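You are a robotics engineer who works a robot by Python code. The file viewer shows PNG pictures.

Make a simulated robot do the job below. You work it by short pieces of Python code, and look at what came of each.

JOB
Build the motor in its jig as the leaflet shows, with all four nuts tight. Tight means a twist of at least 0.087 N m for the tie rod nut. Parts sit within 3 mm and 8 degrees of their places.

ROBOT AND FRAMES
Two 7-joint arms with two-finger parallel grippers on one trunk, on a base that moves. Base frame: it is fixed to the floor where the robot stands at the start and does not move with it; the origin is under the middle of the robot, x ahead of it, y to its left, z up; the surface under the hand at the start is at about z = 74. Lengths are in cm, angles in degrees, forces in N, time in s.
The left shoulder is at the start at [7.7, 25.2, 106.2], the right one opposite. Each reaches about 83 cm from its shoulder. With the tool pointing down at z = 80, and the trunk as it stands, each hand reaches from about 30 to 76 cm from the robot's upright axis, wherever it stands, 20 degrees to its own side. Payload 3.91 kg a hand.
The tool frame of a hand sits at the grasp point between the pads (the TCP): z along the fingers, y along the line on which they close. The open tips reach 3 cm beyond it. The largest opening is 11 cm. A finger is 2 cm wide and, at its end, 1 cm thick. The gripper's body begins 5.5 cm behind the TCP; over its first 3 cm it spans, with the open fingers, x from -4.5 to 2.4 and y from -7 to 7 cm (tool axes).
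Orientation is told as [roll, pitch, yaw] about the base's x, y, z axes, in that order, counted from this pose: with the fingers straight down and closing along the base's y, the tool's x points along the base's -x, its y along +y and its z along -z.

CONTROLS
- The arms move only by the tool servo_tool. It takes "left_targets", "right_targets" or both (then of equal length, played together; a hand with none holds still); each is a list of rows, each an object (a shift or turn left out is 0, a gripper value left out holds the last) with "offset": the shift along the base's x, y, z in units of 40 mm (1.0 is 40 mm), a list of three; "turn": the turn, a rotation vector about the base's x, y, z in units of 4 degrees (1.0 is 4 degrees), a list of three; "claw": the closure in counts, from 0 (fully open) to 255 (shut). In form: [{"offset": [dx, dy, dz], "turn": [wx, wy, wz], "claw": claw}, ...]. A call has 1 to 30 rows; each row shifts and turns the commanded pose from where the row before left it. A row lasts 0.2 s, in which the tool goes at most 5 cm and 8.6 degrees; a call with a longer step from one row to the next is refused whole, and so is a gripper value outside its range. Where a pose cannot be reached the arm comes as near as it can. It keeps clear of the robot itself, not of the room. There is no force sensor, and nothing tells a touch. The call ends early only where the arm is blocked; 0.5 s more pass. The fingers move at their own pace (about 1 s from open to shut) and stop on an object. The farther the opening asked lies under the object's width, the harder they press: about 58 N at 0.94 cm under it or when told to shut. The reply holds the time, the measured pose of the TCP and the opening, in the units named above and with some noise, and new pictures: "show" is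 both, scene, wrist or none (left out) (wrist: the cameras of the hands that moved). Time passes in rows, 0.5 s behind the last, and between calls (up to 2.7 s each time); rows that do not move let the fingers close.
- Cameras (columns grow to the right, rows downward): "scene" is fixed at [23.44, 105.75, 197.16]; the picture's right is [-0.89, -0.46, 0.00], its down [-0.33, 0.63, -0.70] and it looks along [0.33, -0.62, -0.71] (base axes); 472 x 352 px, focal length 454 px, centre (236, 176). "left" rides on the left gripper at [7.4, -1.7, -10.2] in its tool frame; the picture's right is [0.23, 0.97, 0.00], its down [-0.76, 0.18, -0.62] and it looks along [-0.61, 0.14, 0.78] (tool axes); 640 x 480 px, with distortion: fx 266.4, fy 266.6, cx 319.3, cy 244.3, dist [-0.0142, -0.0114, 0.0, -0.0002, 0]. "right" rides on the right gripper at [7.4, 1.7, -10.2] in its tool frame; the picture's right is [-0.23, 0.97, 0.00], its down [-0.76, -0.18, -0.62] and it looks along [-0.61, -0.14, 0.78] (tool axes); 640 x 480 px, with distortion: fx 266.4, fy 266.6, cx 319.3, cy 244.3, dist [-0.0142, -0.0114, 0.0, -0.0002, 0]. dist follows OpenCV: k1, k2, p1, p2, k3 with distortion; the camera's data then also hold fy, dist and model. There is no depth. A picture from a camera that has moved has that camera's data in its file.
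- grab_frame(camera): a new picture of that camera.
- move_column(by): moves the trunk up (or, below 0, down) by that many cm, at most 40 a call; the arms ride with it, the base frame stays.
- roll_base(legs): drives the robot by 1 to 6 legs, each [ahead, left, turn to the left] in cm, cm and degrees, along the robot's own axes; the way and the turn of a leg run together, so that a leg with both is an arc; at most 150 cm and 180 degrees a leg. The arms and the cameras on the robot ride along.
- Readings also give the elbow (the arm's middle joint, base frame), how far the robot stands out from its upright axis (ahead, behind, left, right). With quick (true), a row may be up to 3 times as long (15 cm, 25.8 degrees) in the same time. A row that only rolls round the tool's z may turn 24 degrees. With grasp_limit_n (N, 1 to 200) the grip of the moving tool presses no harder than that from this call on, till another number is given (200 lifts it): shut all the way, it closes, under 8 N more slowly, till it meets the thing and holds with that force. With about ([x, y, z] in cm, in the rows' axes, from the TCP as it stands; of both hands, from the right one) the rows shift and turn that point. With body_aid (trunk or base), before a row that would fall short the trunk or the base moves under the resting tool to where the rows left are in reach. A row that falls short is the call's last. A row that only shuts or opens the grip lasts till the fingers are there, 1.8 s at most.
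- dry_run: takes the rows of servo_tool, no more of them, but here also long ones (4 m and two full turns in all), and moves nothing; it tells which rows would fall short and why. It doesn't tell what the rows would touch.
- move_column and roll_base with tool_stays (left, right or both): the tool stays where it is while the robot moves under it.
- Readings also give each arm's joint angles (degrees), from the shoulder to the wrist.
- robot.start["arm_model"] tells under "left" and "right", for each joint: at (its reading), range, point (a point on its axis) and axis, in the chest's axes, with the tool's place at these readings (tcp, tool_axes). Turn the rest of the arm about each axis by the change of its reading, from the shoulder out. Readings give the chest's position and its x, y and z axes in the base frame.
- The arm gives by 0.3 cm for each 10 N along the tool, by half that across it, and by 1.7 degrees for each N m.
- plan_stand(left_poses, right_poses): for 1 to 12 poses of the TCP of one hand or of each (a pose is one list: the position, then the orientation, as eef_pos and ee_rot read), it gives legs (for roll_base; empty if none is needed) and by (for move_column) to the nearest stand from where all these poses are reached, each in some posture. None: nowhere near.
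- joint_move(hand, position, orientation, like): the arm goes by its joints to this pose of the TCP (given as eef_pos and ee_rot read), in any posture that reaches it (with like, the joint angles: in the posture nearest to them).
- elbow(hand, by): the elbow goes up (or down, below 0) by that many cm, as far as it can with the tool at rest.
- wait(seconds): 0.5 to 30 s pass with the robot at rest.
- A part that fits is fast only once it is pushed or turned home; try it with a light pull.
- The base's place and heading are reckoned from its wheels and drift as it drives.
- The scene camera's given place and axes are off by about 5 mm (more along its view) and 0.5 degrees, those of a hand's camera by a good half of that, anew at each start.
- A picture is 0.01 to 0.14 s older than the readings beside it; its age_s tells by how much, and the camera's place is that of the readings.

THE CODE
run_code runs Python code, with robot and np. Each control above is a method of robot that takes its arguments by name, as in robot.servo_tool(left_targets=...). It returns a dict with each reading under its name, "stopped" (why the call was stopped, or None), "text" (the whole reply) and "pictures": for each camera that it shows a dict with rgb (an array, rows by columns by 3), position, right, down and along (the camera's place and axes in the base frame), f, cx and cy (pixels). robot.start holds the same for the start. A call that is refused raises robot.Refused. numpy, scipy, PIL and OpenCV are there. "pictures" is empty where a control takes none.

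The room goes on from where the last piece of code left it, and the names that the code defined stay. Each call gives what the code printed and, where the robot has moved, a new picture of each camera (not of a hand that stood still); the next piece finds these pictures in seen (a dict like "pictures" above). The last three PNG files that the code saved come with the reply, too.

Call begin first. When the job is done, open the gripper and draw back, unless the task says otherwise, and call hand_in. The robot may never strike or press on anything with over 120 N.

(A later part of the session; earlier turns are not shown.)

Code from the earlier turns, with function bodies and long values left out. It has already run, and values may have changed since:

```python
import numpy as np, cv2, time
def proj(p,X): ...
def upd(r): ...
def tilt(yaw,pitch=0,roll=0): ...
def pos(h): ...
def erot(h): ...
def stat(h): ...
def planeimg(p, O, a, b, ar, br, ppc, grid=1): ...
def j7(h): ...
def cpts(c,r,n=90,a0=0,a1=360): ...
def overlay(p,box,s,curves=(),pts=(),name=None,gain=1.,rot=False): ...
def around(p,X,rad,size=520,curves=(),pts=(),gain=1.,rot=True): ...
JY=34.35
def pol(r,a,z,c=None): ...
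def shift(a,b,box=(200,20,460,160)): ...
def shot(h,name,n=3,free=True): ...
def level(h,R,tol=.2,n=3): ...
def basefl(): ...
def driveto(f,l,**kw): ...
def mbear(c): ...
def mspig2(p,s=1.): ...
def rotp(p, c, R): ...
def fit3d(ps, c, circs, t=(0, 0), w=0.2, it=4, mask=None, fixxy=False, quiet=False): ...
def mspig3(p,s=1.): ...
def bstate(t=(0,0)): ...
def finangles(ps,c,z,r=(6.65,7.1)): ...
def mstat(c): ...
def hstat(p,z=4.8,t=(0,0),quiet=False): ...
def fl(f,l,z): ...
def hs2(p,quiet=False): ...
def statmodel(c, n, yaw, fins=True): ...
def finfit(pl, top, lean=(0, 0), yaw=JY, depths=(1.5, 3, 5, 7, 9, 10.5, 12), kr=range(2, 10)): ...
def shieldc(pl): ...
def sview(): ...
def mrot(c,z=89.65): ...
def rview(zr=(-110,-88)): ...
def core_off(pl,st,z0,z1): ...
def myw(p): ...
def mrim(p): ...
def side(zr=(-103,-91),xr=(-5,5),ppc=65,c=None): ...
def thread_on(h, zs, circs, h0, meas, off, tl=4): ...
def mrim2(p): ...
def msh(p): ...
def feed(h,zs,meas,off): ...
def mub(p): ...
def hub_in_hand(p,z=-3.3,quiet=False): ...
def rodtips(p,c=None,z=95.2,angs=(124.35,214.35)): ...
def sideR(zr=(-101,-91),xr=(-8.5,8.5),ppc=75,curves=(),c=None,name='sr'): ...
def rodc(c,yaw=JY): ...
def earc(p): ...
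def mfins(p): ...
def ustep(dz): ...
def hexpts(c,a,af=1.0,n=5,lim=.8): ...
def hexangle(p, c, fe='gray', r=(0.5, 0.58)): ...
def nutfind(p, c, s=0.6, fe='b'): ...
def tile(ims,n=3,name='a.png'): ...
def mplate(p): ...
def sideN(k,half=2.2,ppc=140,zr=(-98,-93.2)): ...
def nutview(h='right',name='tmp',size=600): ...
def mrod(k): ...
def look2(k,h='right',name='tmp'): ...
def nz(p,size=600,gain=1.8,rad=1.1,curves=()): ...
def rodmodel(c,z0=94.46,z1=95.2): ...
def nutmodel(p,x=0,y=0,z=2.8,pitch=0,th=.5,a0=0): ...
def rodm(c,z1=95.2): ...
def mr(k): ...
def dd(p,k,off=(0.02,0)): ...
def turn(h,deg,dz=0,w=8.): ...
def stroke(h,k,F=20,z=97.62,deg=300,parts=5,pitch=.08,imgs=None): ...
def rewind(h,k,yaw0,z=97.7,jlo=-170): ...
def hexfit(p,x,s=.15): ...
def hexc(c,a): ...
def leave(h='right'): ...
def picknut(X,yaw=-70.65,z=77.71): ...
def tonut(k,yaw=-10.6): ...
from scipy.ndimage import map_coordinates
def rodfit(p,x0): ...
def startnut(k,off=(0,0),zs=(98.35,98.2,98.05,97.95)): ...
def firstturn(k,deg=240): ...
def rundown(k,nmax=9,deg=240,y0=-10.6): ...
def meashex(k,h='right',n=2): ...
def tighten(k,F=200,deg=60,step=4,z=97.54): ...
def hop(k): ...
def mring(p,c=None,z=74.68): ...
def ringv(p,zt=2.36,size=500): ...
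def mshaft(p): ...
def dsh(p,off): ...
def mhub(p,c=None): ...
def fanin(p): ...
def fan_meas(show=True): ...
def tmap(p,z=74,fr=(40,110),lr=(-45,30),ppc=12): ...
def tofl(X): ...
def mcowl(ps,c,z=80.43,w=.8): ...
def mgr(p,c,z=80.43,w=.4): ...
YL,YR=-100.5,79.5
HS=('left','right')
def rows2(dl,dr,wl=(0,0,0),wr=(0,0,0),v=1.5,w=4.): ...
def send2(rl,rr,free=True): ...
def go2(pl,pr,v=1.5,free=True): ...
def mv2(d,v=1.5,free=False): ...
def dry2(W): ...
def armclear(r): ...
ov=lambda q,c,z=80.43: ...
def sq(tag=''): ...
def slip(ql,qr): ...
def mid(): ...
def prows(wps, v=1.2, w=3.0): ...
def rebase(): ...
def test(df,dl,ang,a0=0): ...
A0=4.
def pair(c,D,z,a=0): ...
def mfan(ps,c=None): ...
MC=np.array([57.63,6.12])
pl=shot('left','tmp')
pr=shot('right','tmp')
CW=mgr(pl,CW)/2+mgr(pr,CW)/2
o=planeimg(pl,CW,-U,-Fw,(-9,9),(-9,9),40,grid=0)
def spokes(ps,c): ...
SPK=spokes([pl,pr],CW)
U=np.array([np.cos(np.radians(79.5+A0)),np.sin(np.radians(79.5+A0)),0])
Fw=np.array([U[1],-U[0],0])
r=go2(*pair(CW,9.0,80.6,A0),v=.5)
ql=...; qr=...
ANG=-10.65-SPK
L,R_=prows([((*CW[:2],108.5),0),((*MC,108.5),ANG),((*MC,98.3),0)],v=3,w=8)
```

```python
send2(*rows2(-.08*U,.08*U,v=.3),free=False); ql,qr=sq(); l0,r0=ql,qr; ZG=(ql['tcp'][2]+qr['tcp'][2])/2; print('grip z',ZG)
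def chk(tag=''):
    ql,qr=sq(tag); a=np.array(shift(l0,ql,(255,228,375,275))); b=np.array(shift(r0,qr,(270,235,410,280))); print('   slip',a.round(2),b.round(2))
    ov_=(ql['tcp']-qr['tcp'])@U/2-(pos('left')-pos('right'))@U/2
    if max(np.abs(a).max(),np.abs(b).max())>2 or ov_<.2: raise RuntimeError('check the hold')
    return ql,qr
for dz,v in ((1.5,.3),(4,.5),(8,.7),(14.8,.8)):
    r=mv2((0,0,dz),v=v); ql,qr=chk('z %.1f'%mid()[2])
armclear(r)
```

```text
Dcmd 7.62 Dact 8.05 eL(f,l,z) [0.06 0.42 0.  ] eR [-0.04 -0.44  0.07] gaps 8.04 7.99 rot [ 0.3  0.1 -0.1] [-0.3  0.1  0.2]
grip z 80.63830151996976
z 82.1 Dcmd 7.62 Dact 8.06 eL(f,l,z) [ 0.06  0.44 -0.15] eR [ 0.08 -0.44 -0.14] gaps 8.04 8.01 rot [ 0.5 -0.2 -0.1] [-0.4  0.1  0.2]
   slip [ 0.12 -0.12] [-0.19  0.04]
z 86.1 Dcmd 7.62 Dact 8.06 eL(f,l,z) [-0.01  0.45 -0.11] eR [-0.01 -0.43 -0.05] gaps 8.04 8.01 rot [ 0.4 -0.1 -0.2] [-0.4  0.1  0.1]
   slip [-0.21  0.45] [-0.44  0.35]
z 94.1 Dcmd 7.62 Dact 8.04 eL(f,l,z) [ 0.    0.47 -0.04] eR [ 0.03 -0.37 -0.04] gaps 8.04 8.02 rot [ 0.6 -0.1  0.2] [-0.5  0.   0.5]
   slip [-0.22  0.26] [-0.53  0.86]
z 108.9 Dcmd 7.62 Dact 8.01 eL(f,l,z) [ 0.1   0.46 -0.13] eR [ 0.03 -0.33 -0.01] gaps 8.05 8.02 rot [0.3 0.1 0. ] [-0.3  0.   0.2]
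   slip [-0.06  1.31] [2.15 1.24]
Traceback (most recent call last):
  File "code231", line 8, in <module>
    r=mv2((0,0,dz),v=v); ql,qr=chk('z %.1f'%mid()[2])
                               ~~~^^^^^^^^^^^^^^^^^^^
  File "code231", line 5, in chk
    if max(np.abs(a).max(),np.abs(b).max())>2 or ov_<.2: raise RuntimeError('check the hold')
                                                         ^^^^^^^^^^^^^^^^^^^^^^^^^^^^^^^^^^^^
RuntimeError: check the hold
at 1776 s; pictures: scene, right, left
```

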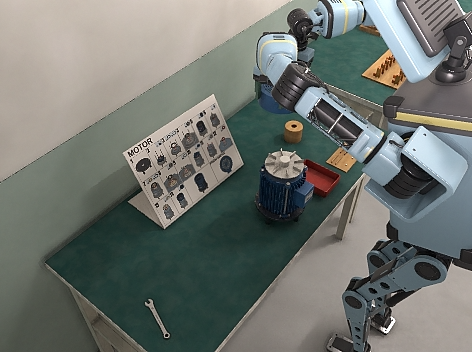

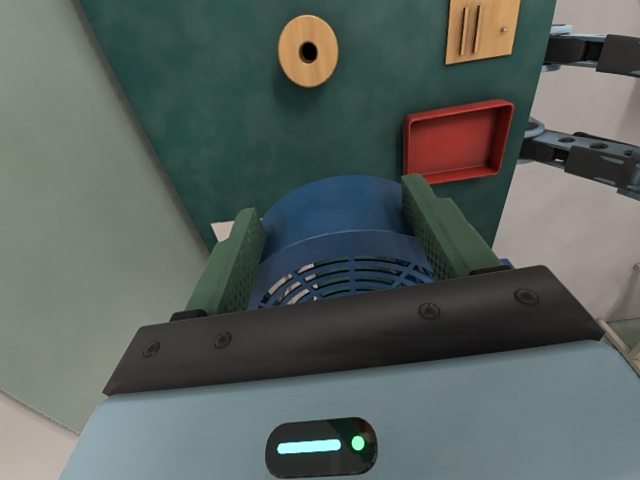

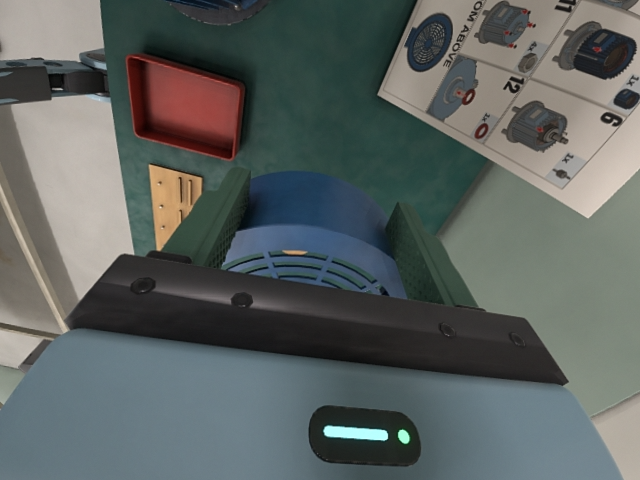

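```python
def cowlin(q,q0):
    # the cowl as it stood in this camera at the grip, carried along with the hand
    f=lambda X:q['tcp']+((X-q0['tcp'])@q0['R'])@q['R'].T
    return [f(cpts((*CW[:2],80.43),8.2,160)),f(cpts((*CW[:2],74.03),8.2,160))]
ql=shot('left','ql',free=False); qr=shot('right','qr',free=False)
V=lambda q,q0:overlay(q,(210,150,450,300),3.8,curves=cowlin(q,q0),rot=True,gain=1.5)
tile([V(l0,l0),V(r0,r0),V(ql,l0),V(qr,r0)],2,'a.png')
```

```text
at 1776 s; pictures: a.png
```

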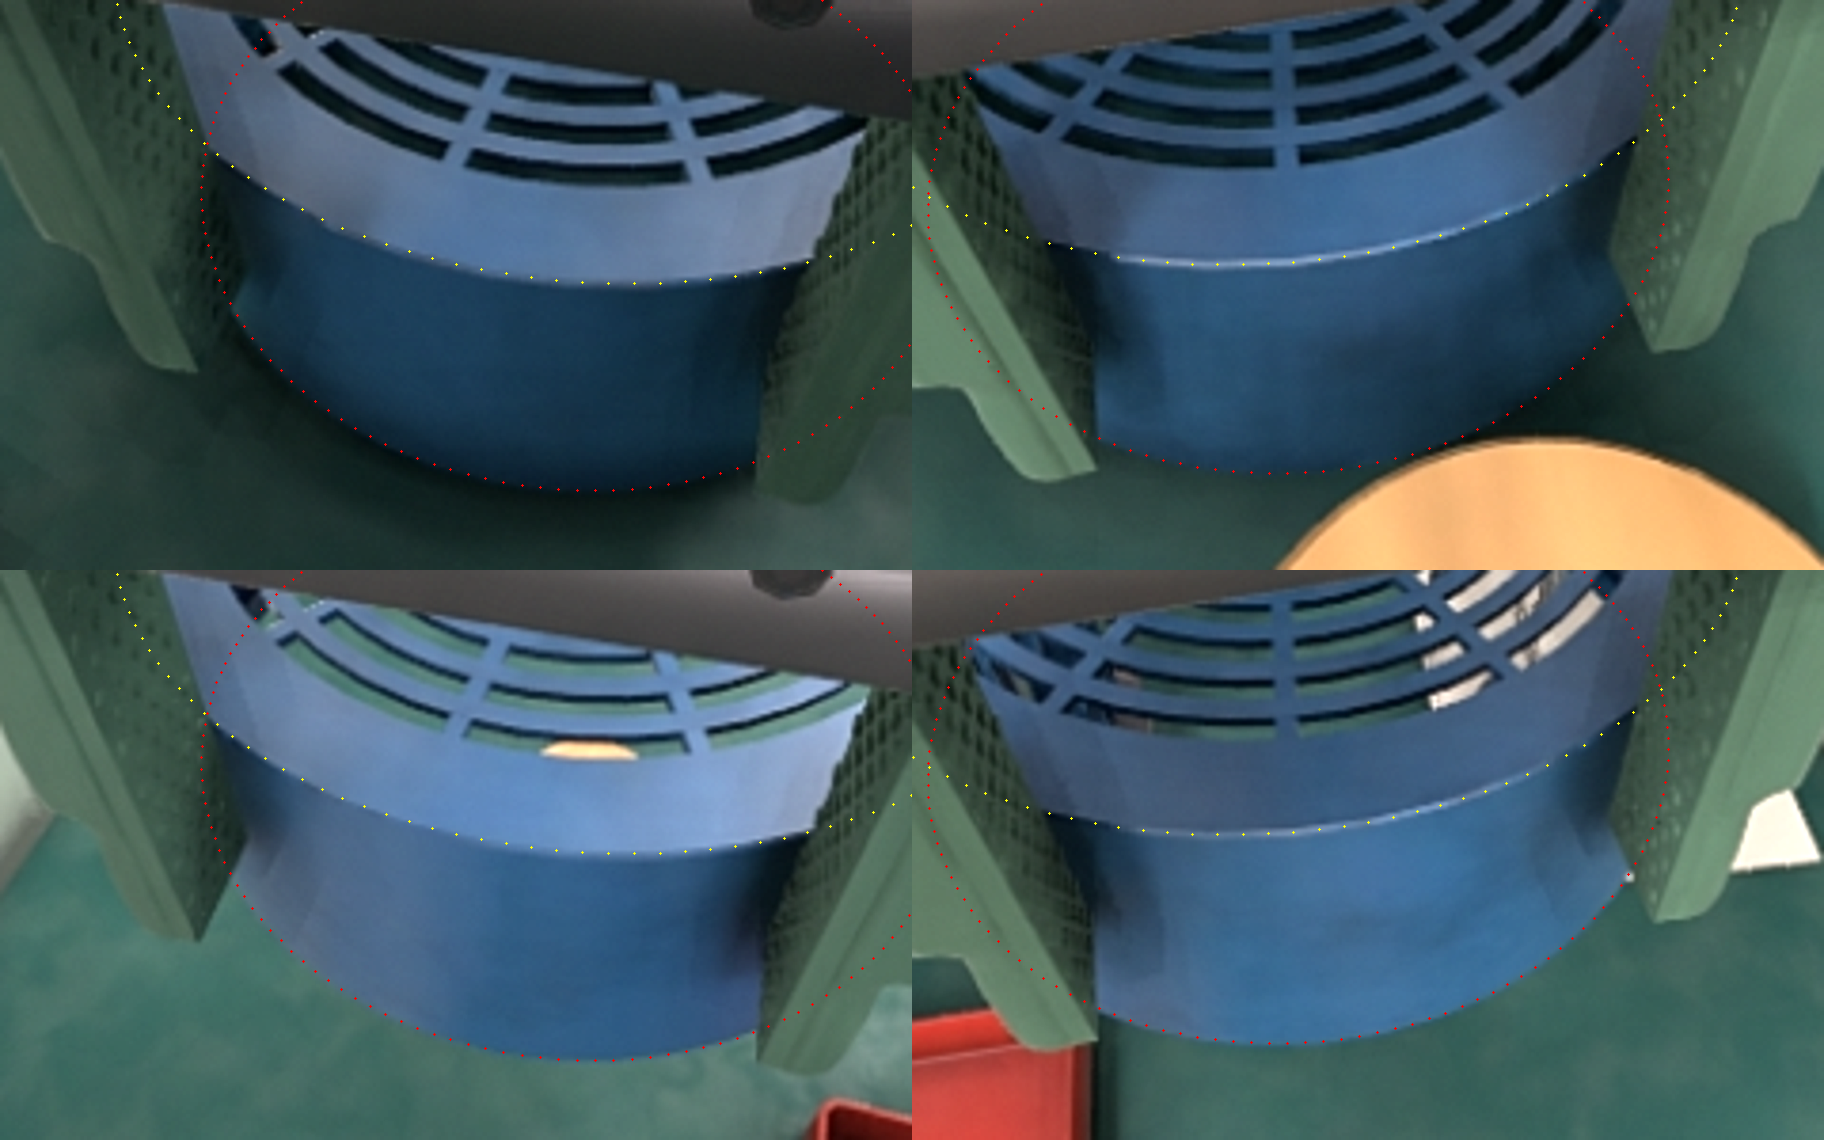

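```python
def updU():
    global U,Fw
    U=pos('left')-pos('right'); U[2]=0; U/=np.linalg.norm(U); Fw=np.array([U[1],-U[0],0])
c0=mid(); T=np.r_[MC,108.9]
for t in (.5,1):
    r=send2(*prows([(c0+(T-c0)*t,ANG/2)],v=.7),free=False); updU(); ql,qr=sq(); print(j7('left'),j7('right'))
    if (ql['tcp']-qr['tcp'])@U/2-(pos('left')-pos('right'))@U/2<.25: break
def motorm(c):
    return [np.vstack([cpts(pol(7,JY+90*i,94.46,c),.94,20) for i in range(4)]),cpts((*c,94.4),6.4,120)]
V2=lambda q,q0,c=None:overlay(q,(170,40,490,250),2.9,curves=cowlin(q,q0)[1:]+motorm(MC if c is None else c),rot=True,gain=1.4)
tile([V2(ql,l0),V2(qr,r0)],2,'a.png')
```

```text
Dcmd 7.62 Dact 7.99 eL(f,l,z) [ 0.22  0.33 -0.1 ] eR [ 0.09 -0.41 -0.18] gaps 8.04 8.02 rot [ 0.4  0.2 -0.4] [-0.5  0.2 -0.1]
154.0 156.0
 Dcmd 7.62 Dact 8.02 eL(f,l,z) [ 0.15  0.44 -0.  ] eR [ 0.01 -0.35  0.01] gaps 8.03 8.01 rot [ 0.6 -0.  -0.2] [-0.5  0.2 -0.1]
155.6 169.9
at 1785 s; pictures: scene, right, left, a.png
```

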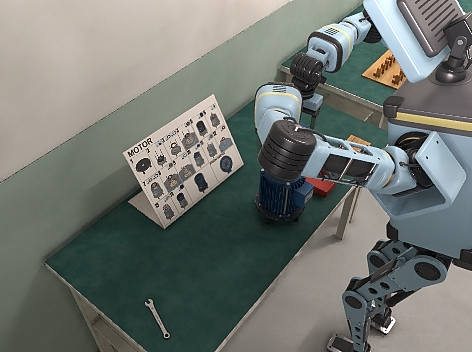

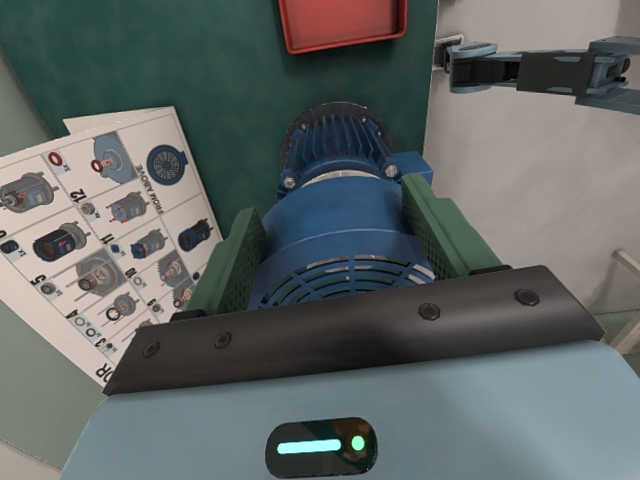

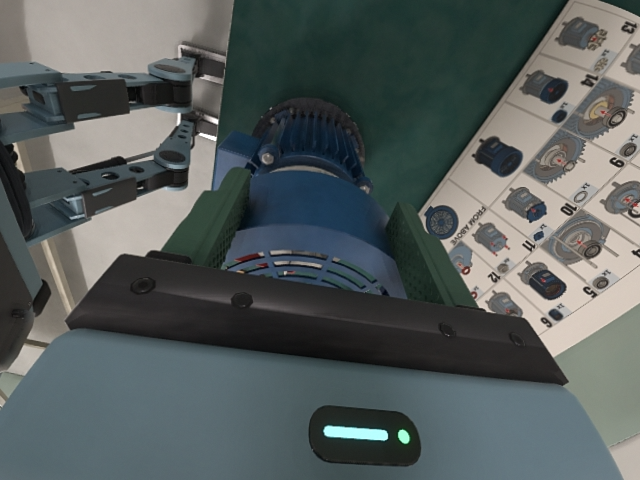

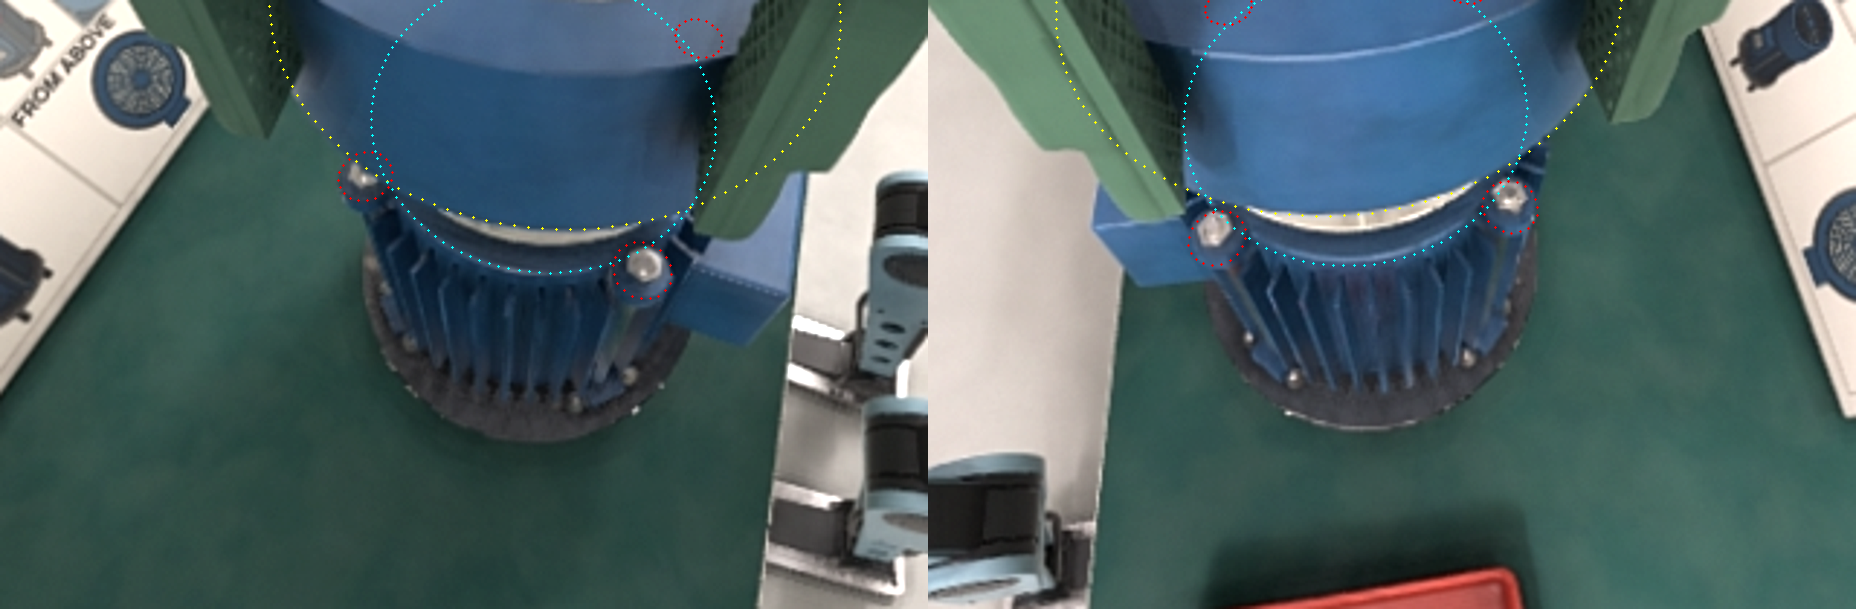

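```python
def cc(q,q0,z=74.03): return q['tcp']+((np.r_[CW[:2],z]-q0['tcp'])@q0['R'])@q['R'].T
def nutoff(ql,qr,ks=((0,1),(2,3)),show=False):
    D=[];ims=[]
    for q,q0,kk in ((ql,l0,ks[0]),(qr,r0,ks[1])):
        for k in kk:
            x=pol(7,JY+90*k,94.98,MC); c,a,s=hexfit(q,x,.3); m=c[:2]-(x[:2]-MC); d=m-cc(q,q0)[:2]
            print('  nut',k,'motor',m.round(2),'d',d.round(2),'a',round(a),'s',round(s,2)); D.append(d)
            ims.append(around(q,x,1.6,size=400,gain=1.4,curves=[hexc(c,a),cpts((*c[:2],94.46),.94,30)]))
    print('rim centre by L',cc(ql,l0).round(2),'by R',cc(qr,r0).round(2))
    return np.array(D),ims
D,ims=nutoff(ql,qr); print(D.mean(0))
tile(ims,4,'a.png')
for s in ((0,0),(.5,0),(-.5,0),(0,.5),(0,-.5)):
    L,R_=prows([(np.r_[mid()[:2]+s,108.9],0),(np.r_[mid()[:2]+s,98.8],0)],v=1.5); print(s,robot.dry_run(left_targets=L,right_targets=R_)['text'][:150])
```

```text
nut 0 motor [57.58  6.26] d [-0.12  0.1 ] a 1 s 0.23
  nut 1 motor [57.62  6.11] d [-0.08 -0.06] a 57 s 0.43
  nut 2 motor [57.65  6.26] d [-0.06  0.07] a 1 s 0.39
  nut 3 motor [57.63  6.32] d [-0.08  0.14] a 1 s 0.4
rim centre by L [ 57.7    6.16 102.28] by R [ 57.72   6.18 102.25]
[-0.09  0.06]
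(0, 0) every row is in reach
(0.5, 0) every row is in reach
(-0.5, 0) every row is in reach
(0, 0.5) every row is in reach
(0, -0.5) every row is in reach
at 1785 s; pictures: scene, a.png
```

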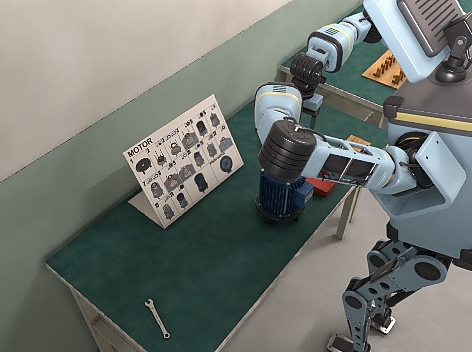

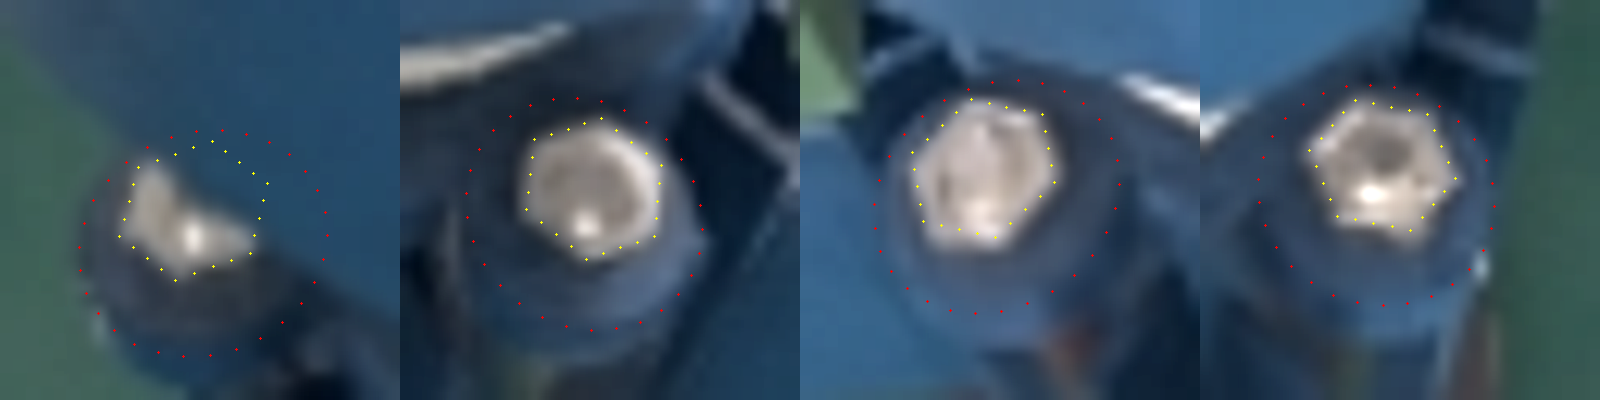

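```python
TGT=np.array([57.63,6.18])
def rim():
    ql=shot('left','ql',free=False); qr=shot('right','qr',free=False)
    c=(cc(ql,l0)+cc(qr,r0))/2; lag=((ql['tcp'][2]-pos('left')[2]),(qr['tcp'][2]-pos('right')[2]))
    print('rim',c.round(2),'d',(TGT-c[:2]).round(2),'zlag',np.round(lag,2),'dz L-R %.2f'%(ql['tcp'][2]-qr['tcp'][2]),'sq %.2f'%((ql['tcp']-qr['tcp'])@U/2-(pos('left')-pos('right'))@U/2),'rot',erot('left').round(1),erot('right').round(1),'j7',j7('left'),j7('right'))
    return c,np.mean(lag),ql,qr
c,lag,ql,qr=rim()
for z in (100,97.5,96.2,95.6):
    mv2((*((TGT-c[:2])*.7),z-c[2]),v=.5); c,lag,ql,qr=rim()
    if lag>.25: break
tile([V2(ql,l0),V2(qr,r0)],2,'a.png')
```

```text
rim [ 57.71   6.17 102.26] d [-0.08  0.01] zlag [-0.    0.01] dz L-R -0.01 sq 0.40 rot [ 0.6 -0.  -0.2] [-0.5  0.2 -0.1] j7 155.6 169.9
rim [57.64  6.1  99.98] d [-0.01  0.08] zlag [ 0.03 -0.06] dz L-R 0.09 sq 0.39 rot [ 0.6  0.1 -0.1] [-0.5  0.2 -0.1] j7 157.0 170.5
rim [57.65  6.15 97.51] d [-0.02  0.03] zlag [-0.03  0.03] dz L-R -0.06 sq 0.42 rot [ 0.5 -0.  -0.2] [-0.6  0.  -0.2] j7 158.2 171.0
rim [57.68  6.15 96.14] d [-0.05  0.03] zlag [-0.03 -0.09] dz L-R 0.05 sq 0.45 rot [ 0.4  0.2 -0.2] [-0.6  0.3 -0.2] j7 158.9 171.5
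rim [57.54  6.24 95.6 ] d [ 0.09 -0.06] zlag [-0.17  0.06] dz L-R -0.23 sq 0.42 rot [ 0.5  0.1 -0.3] [-0.6  0.3 -0.1] j7 159.4 171.5
at 1789 s; pictures: scene, right, left, a.png
```

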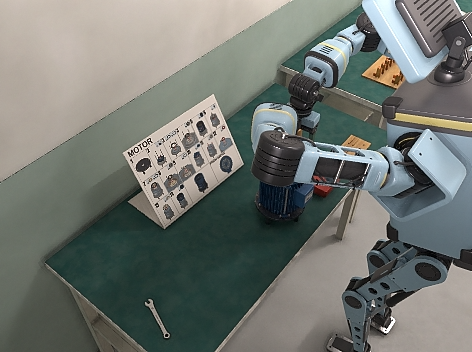

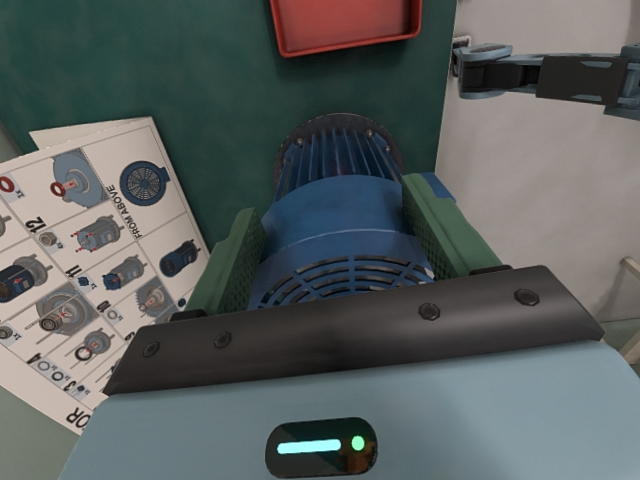

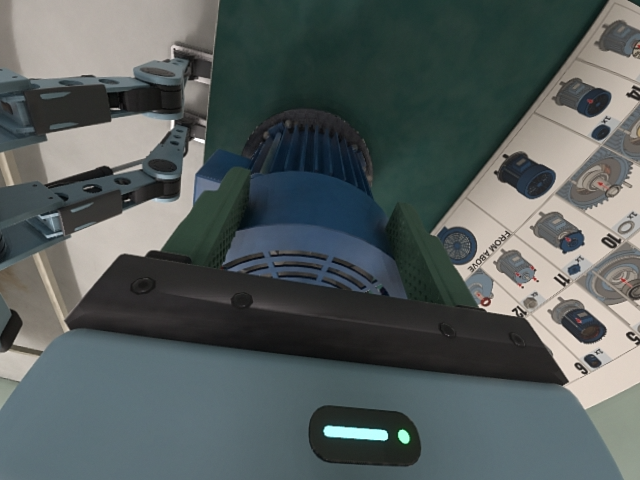

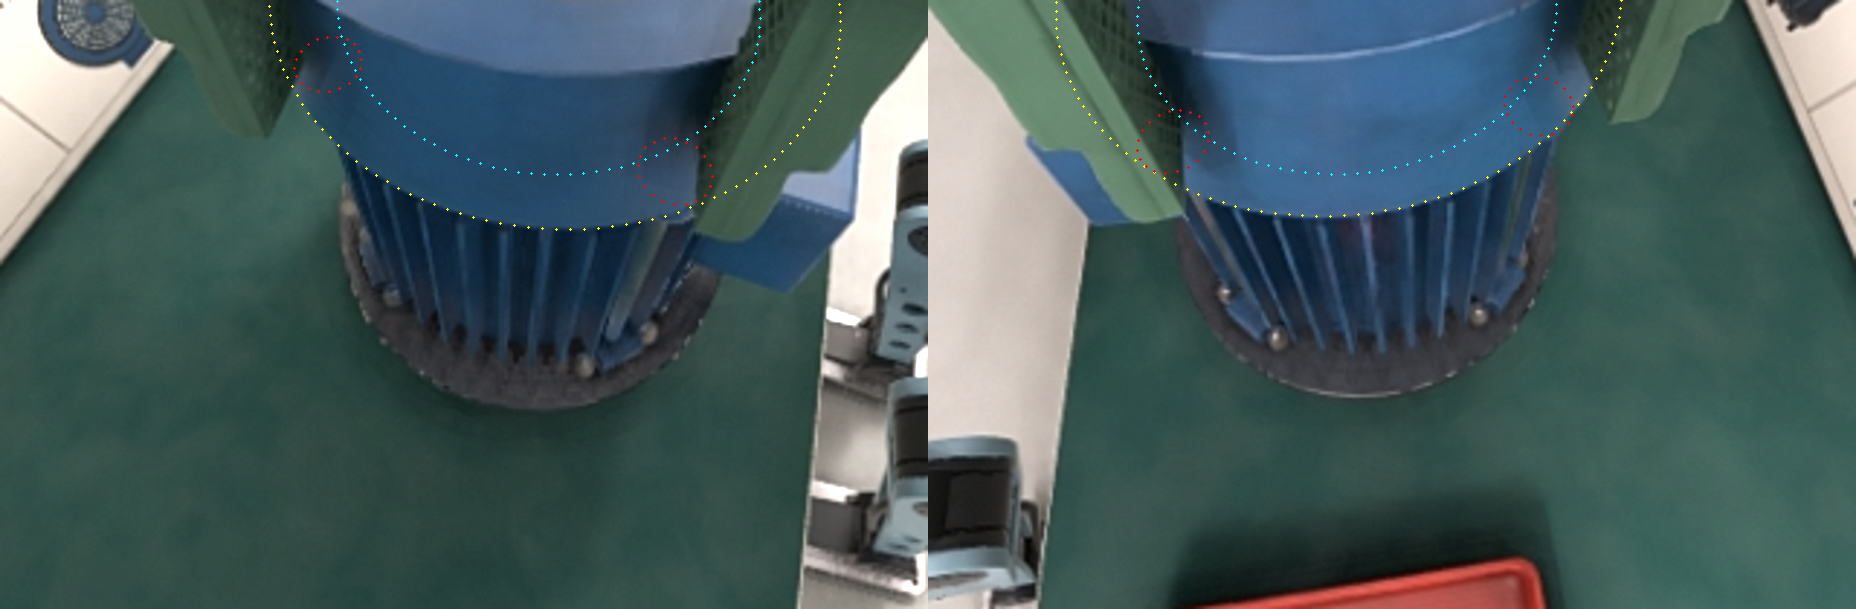

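```python
send2(*prows([(mid()+np.r_[(TGT-c[:2])*.6,0],2.)],v=.4,w=1),free=False); updU(); c,lag,ql,qr=rim()
for z in (95.1,94.75,94.45,94.15,93.85):
    zc=mid()[2]-6.62
    mv2((*((TGT-c[:2])*.6),z-zc),v=.3); print(z,end=' '); c,lag,ql,qr=rim()
    if lag>.2: break
tile([V2(ql,l0),V2(qr,r0)],2,'a.png')
```

```text
rim [57.59  6.19 95.6 ] d [ 0.04 -0.01] zlag [-0.09 -0.05] dz L-R -0.03 sq 0.37 rot [ 0.4  0.1 -0.3] [-0.5  0.3 -0.2] j7 161.5 169.0
95.1 rim [57.66  6.19 95.02] d [-0.03 -0.01] zlag [-0.03 -0.1 ] dz L-R 0.07 sq 0.41 rot [ 0.4  0.2 -0.3] [-0.5  0.3 -0.3] j7 161.7 169.1
94.75 rim [57.62  6.17 94.79] d [0.01 0.01] zlag [0.02 0.08] dz L-R -0.07 sq 0.40 rot [ 0.3  0.1 -0.2] [-0.6  0.3 -0.2] j7 161.9 169.0
94.45 rim [57.67  6.2  94.44] d [-0.04 -0.02] zlag [-0.03  0.03] dz L-R -0.06 sq 0.44 rot [ 0.3  0.1 -0.2] [-0.5  0.3 -0.2] j7 162.1 169.1
94.15 rim [57.59  6.13 94.18] d [0.04 0.05] zlag [0.04 0.07] dz L-R -0.03 sq 0.37 rot [ 0.4 -0.  -0.1] [-0.6  0.2 -0.1] j7 162.7 168.9
93.85 rim [57.63  6.16 93.84] d [-0.    0.02] zlag [ 0.07 -0.04] dz L-R 0.11 sq 0.45 rot [ 0.6  0.3 -0.2] [-0.5  0.2 -0.2] j7 162.8 168.9
at 1794 s; pictures: scene, right, left, a.png
```

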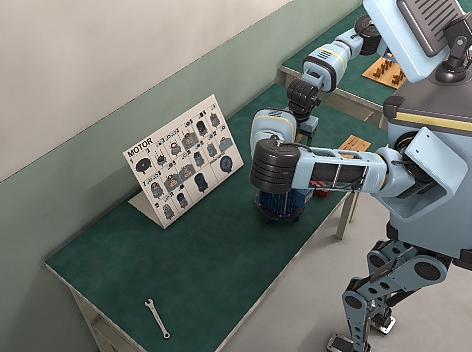

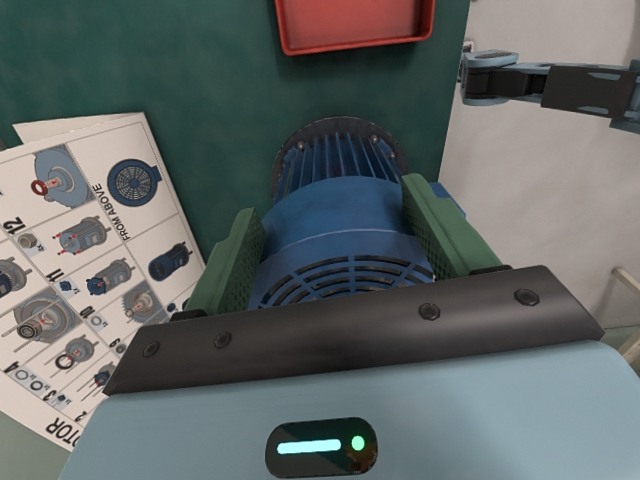

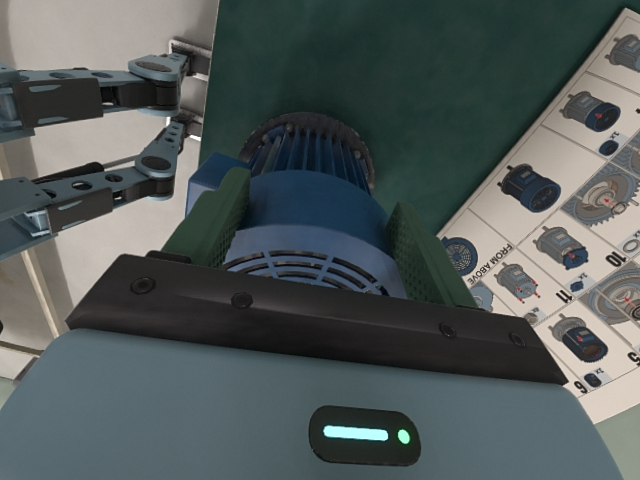

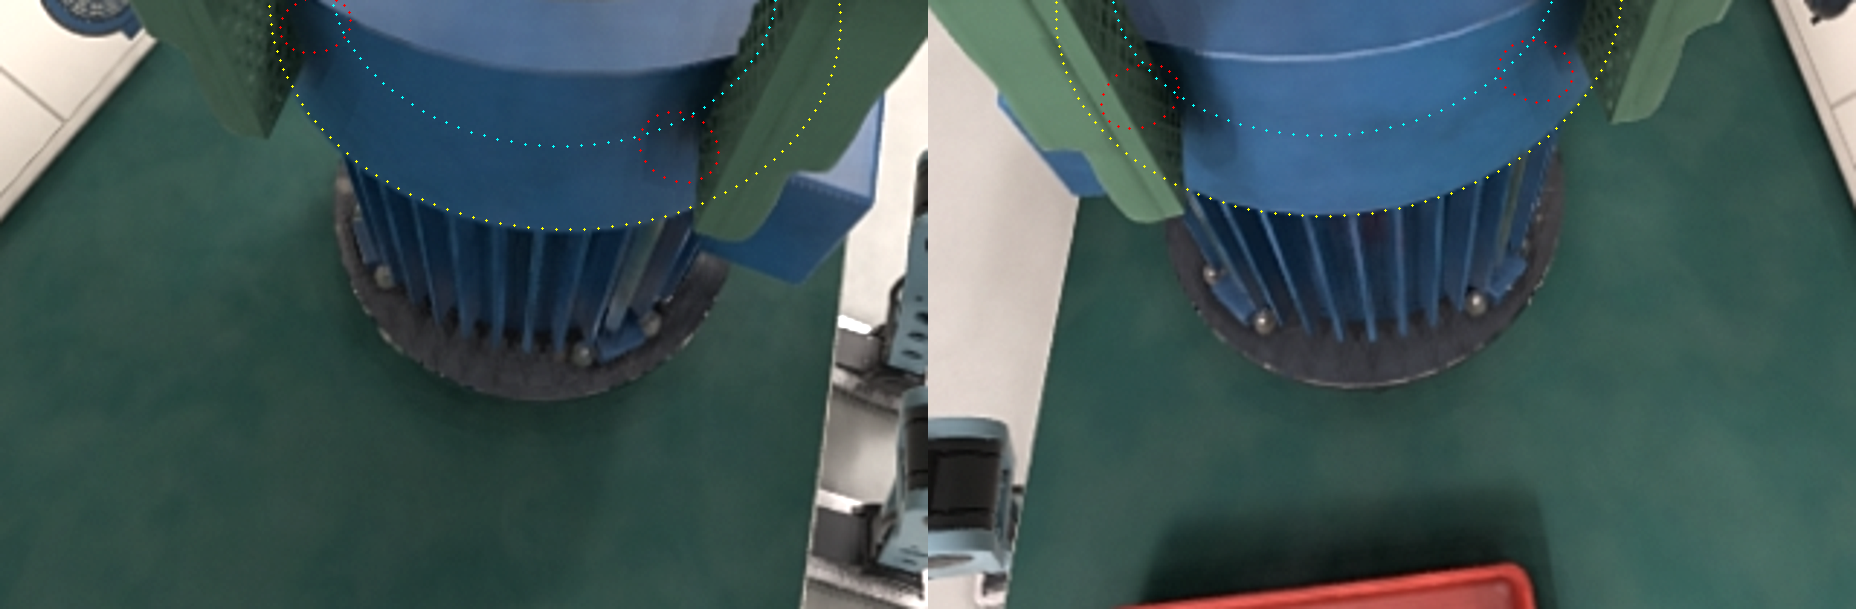

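```python
for z in (93.6,93.35,93.1,92.85,92.6,92.35):
    zc=mid()[2]-6.62
    mv2((*((TGT-c[:2])*.4),z-zc),v=.3); print(z,end=' '); c,lag,ql,qr=rim()
    if lag>.28: break
tile([V(ql,l0),V(qr,r0)],2,'a.png')
```

```text
93.6 rim [57.62  6.18 93.5 ] d [0.01 0.  ] zlag [-0.09 -0.07] dz L-R -0.01 sq 0.44 rot [ 0.5  0.3 -0.1] [-0.6  0.3 -0.1] j7 162.9 168.9
93.35 rim [57.62  6.18 93.51] d [0.01 0.  ] zlag [0.16 0.18] dz L-R -0.02 sq 0.44 rot [ 0.4  0.2 -0.1] [-0.5  0.3 -0.1] j7 162.7 168.7
93.1 rim [57.67  6.22 93.41] d [-0.04 -0.04] zlag [0.33 0.3 ] dz L-R 0.04 sq 0.44 rot [ 0.4  0.1 -0.1] [-0.4  0.3 -0.1] j7 162.7 168.6
at 1796 s; pictures: scene, right, left, a.png
```

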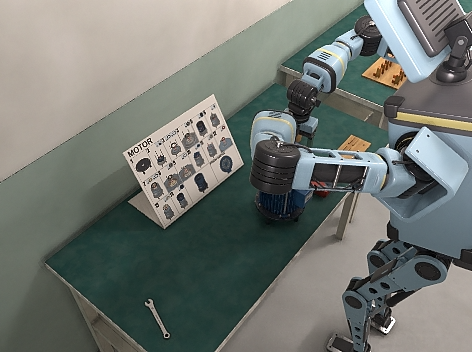

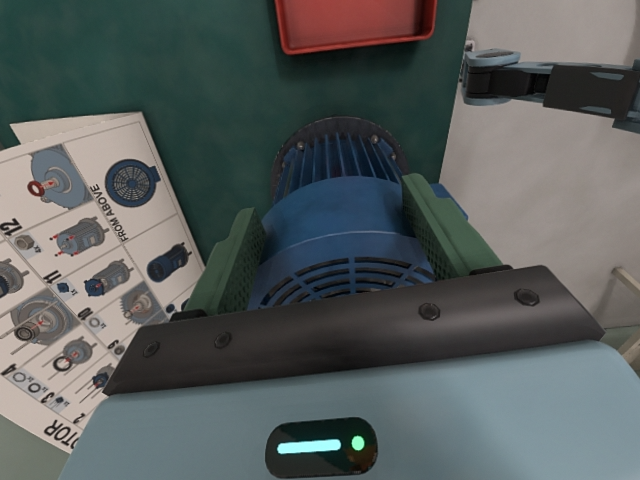

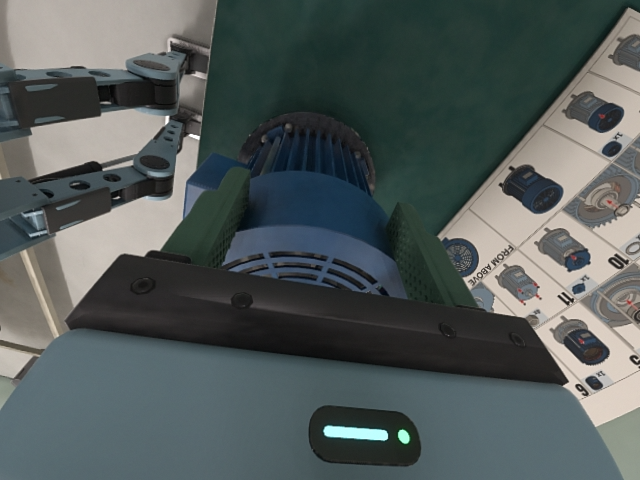

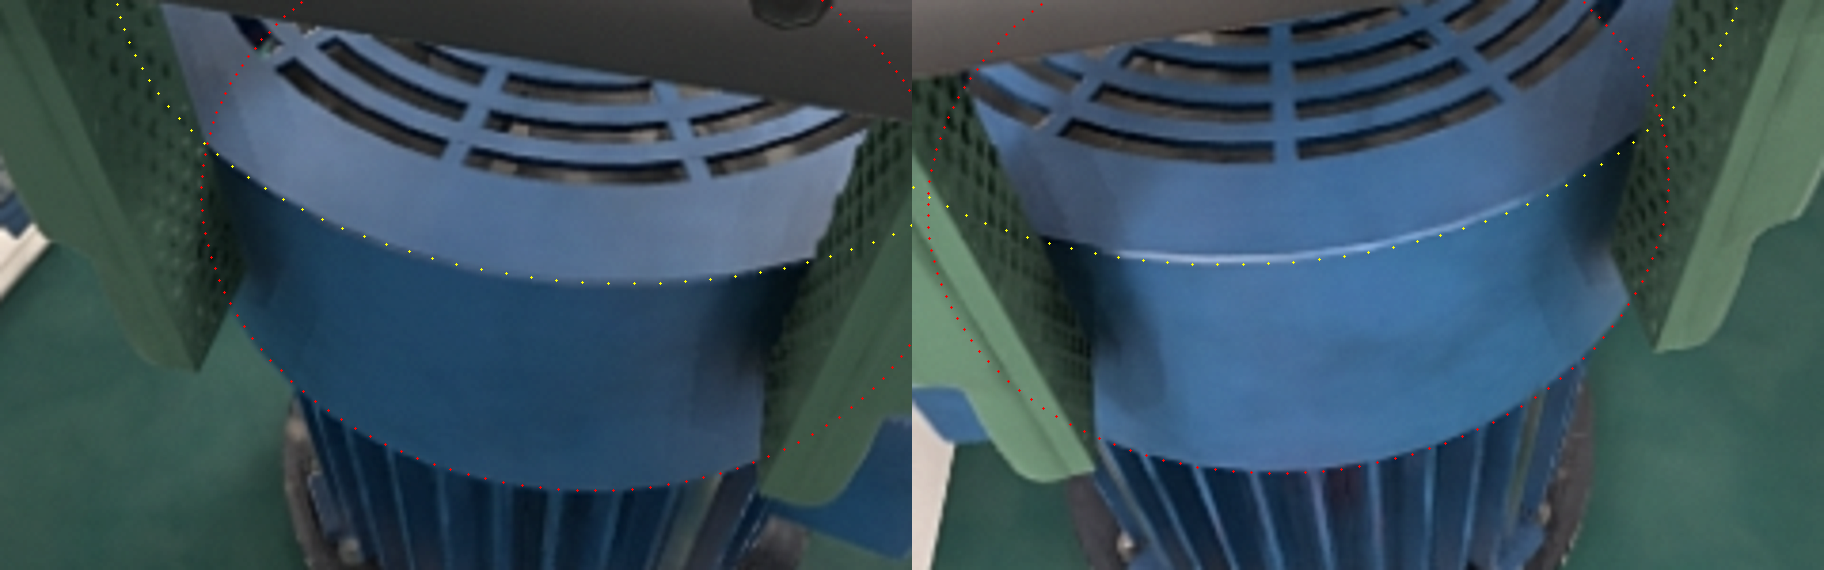

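```python
for z in (93.5,93.8,93.95,93.5):
    zc=mid()[2]-6.62
    mv2((0,0,z-zc),v=.3); print(z,end=' '); c,lag,ql,qr=rim()
tile([V(ql,l0),V(qr,r0)],2,'a.png')
```

```text
93.5 rim [57.66  6.22 93.38] d [-0.03 -0.04] zlag [-0.08 -0.14] dz L-R 0.06 sq 0.43 rot [ 0.4  0.2 -0.1] [-0.5  0.3 -0.1] j7 162.9 168.9
93.8 rim [57.66  6.17 93.41] d [-0.03  0.01] zlag [-0.38 -0.35] dz L-R -0.03 sq 0.44 rot [ 0.4  0.1 -0.1] [-0.6  0.4  0. ] j7 163.0 168.9
93.95 rim [57.61  6.22 93.84] d [ 0.02 -0.04] zlag [-0.05 -0.15] dz L-R 0.11 sq 0.40 rot [ 0.3  0.2 -0.3] [-0.5  0.5 -0.2] j7 162.7 168.9
93.5 rim [57.66  6.15 93.43] d [-0.03  0.03] zlag [-0.1  -0.02] dz L-R -0.08 sq 0.45 rot [ 0.4  0.1 -0.2] [-0.5  0.5 -0.2] j7 162.9 168.9
at 1799 s; pictures: scene, a.png
```

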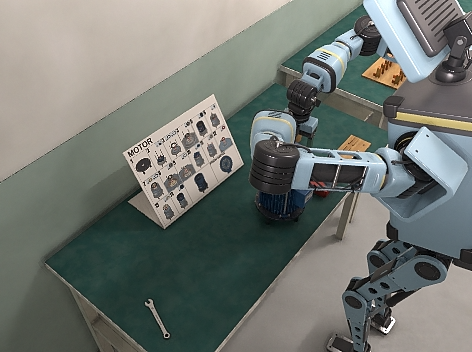

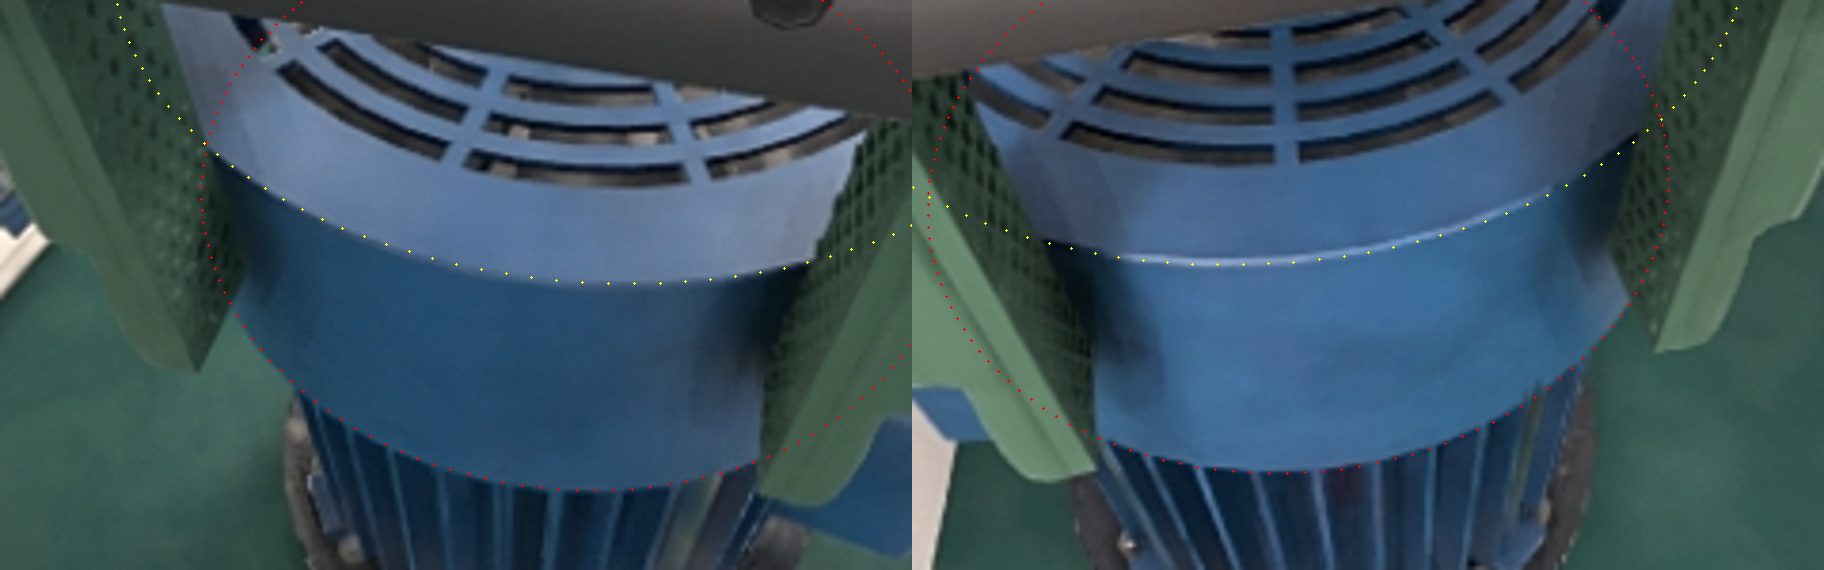

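```python
for z in (93.25,93.0,93.45,93.7,93.45,93.2):
    zc=mid()[2]-6.62
    mv2((0,0,z-zc),v=.3); print(z,end=' '); c,lag,ql,qr=rim()
tile([V(ql,l0),V(qr,r0)],2,'a.png')
```

```text
93.25 rim [57.65  6.14 93.42] d [-0.02  0.04] zlag [0.13 0.22] dz L-R -0.08 sq 0.45 rot [ 0.4  0.1 -0.2] [-0.4  0.5 -0.2] j7 162.7 168.8
93.0 rim [57.65  6.11 93.34] d [-0.02  0.07] zlag [0.29 0.35] dz L-R -0.07 sq 0.47 rot [ 0.2  0.1 -0.1] [-0.2 -0.  -0.4] j7 162.7 169.1
93.45 rim [57.6   6.17 93.45] d [0.03 0.01] zlag [-0.04  0.04] dz L-R -0.07 sq 0.41 rot [ 0.3  0.2 -0.1] [-0.4  0.2 -0.3] j7 162.9 169.2
93.7 rim [57.56  6.24 93.7 ] d [ 0.07 -0.06] zlag [ 0.01 -0.  ] dz L-R 0.01 sq 0.41 rot [ 0.4  0.1 -0.2] [-0.4  0.2 -0.3] j7 162.8 169.2
93.45 rim [57.62  6.31 93.54] d [ 0.01 -0.13] zlag [0.13 0.06] dz L-R 0.07 sq 0.35 rot [ 0.4  0.2 -0.1] [-0.4  0.3 -0.3] j7 162.8 169.0
93.2 rim [57.64  6.25 93.31] d [-0.01 -0.07] zlag [0.06 0.17] dz L-R -0.11 sq 0.45 rot [ 0.3  0.2 -0.3] [-0.4  0.2 -0.4] j7 162.8 169.2
at 1802 s; pictures: scene, a.png
```

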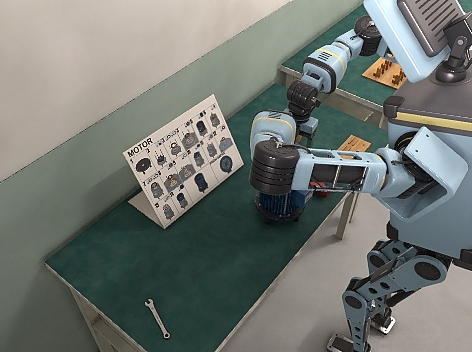

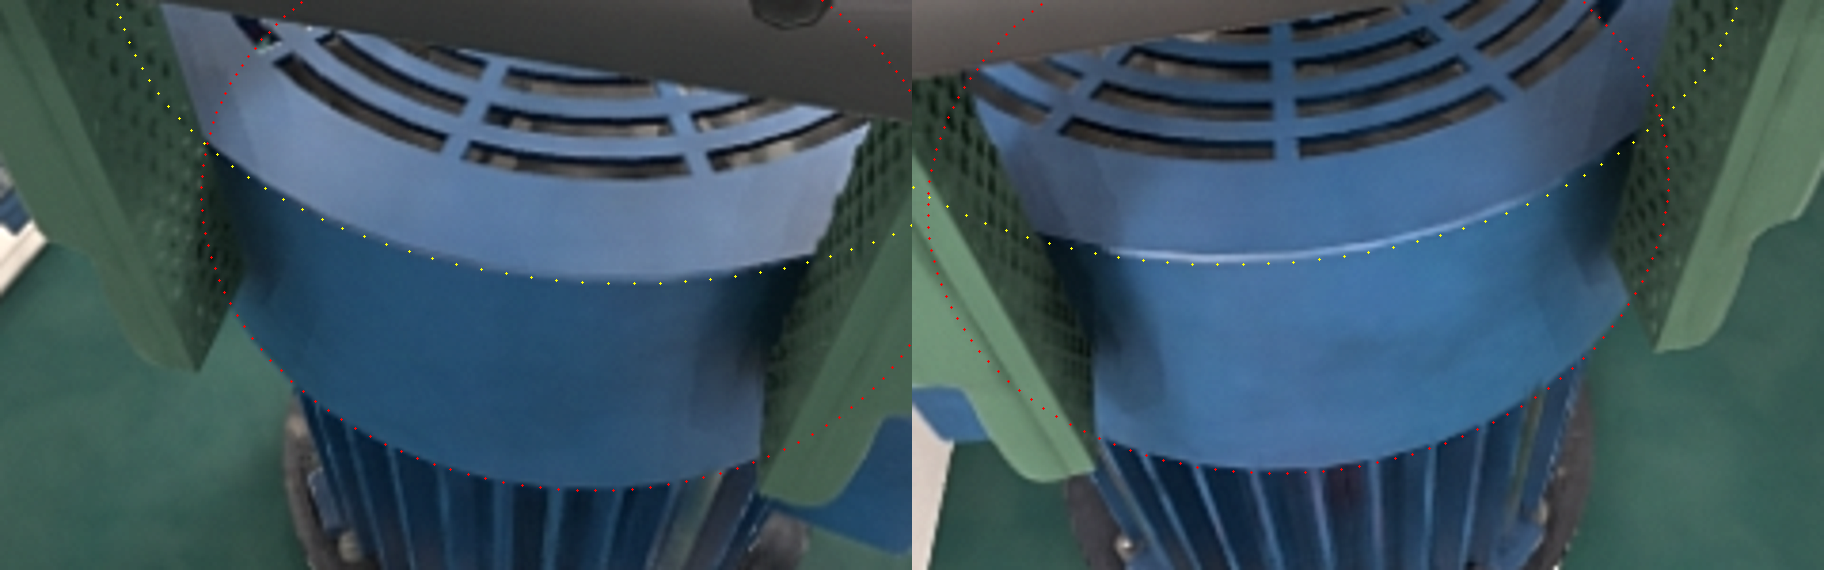

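```python
send2(*rows2(-.08*U,.08*U,v=.3),free=False)
def toz(z,k=0.,v=.3):
    global c,lag,ql,qr
    mv2((*((TGT-c[:2])*k),z-(mid()[2]-6.62)),v=v); print(z,end=' '); c,lag,ql,qr=rim()
toz(93.9,.5); toz(95.1,.5); upd(robot.wait(seconds=2))
send2(*prows([(mid(),-1.)],v=.4,w=1),free=False); updU(); c,lag,ql,qr=rim()
toz(94.65,.6); toz(94.3,.6)
if lag<.2:
    toz(93.9,.5); toz(93.6,.5); toz(93.3); toz(93.0); toz(93.35); toz(93.6)
```

```text
93.9 rim [57.65  6.08 93.79] d [-0.02  0.1 ] zlag [-0.1 -0.1] dz L-R 0.01 sq 0.52 rot [ 0.4  0.3 -0.3] [-0.5  0.3 -0.4] j7 162.7 169.0
95.1 rim [57.64  6.21 95.02] d [-0.01 -0.03] zlag [-0.11  0.  ] dz L-R -0.11 sq 0.51 rot [0.5 0.3 0.2] [-0.6  0.3  0.1] j7 162.6 168.4
rim [57.67  6.18 95.03] d [-0.04  0.  ] zlag [-0.06 -0.03] dz L-R -0.03 sq 0.52 rot [0.5 0.3 0.1] [-0.7  0.2  0. ] j7 161.3 169.7
94.65 rim [57.61  6.2  94.54] d [ 0.02 -0.02] zlag [-0.07 -0.07] dz L-R -0.01 sq 0.46 rot [0.5 0.3 0.1] [-0.7  0.2  0. ] j7 161.5 169.9
94.3 rim [57.64  6.25 94.1 ] d [-0.01 -0.07] zlag [-0.1  -0.22] dz L-R 0.11 sq 0.48 rot [ 0.6  0.2 -0. ] [-0.8  0.2 -0.1] j7 161.7 170.0
93.9 rim [57.58  6.18 93.77] d [0.05 0.  ] zlag [-0.12 -0.06] dz L-R -0.06 sq 0.44 rot [ 0.6  0.2 -0. ] [-0.7  0.3 -0.1] j7 161.8 170.0
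93.6 rim [57.65  6.15 93.49] d [-0.02  0.03] zlag [-0.08 -0.08] dz L-R 0.00 sq 0.45 rot [ 0.6  0.1 -0.1] [-0.5  0.3  0. ] j7 161.9 170.2
93.3 rim [57.67  6.21 93.33] d [-0.04 -0.03] zlag [0.01 0.1 ] dz L-R -0.09 sq 0.51 rot [ 0.6  0.1 -0.1] [-0.5  0.2  0. ] j7 161.9 170.1
93.0 rim [57.67  6.21 93.32] d [-0.04 -0.03] zlag [0.31 0.38] dz L-R -0.07 sq 0.52 rot [ 0.6  0.1 -0.1] [-0.6  0.1 -0.2] j7 161.7 170.0
93.35 rim [57.67  6.16 93.28] d [-0.04  0.02] zlag [-0.05 -0.06] dz L-R 0.01 sq 0.57 rot [ 0.6  0.2 -0.1] [-0.5  0.  -0.2] j7 161.8 170.4
93.6 rim [57.66  6.19 93.29] d [-0.03 -0.01] zlag [-0.29 -0.26] dz L-R -0.03 sq 0.54 rot [ 0.7  0.2 -0.1] [-0.7  0.1 -0.2] j7 162.0 170.4
at 1813 s; pictures: scene
```

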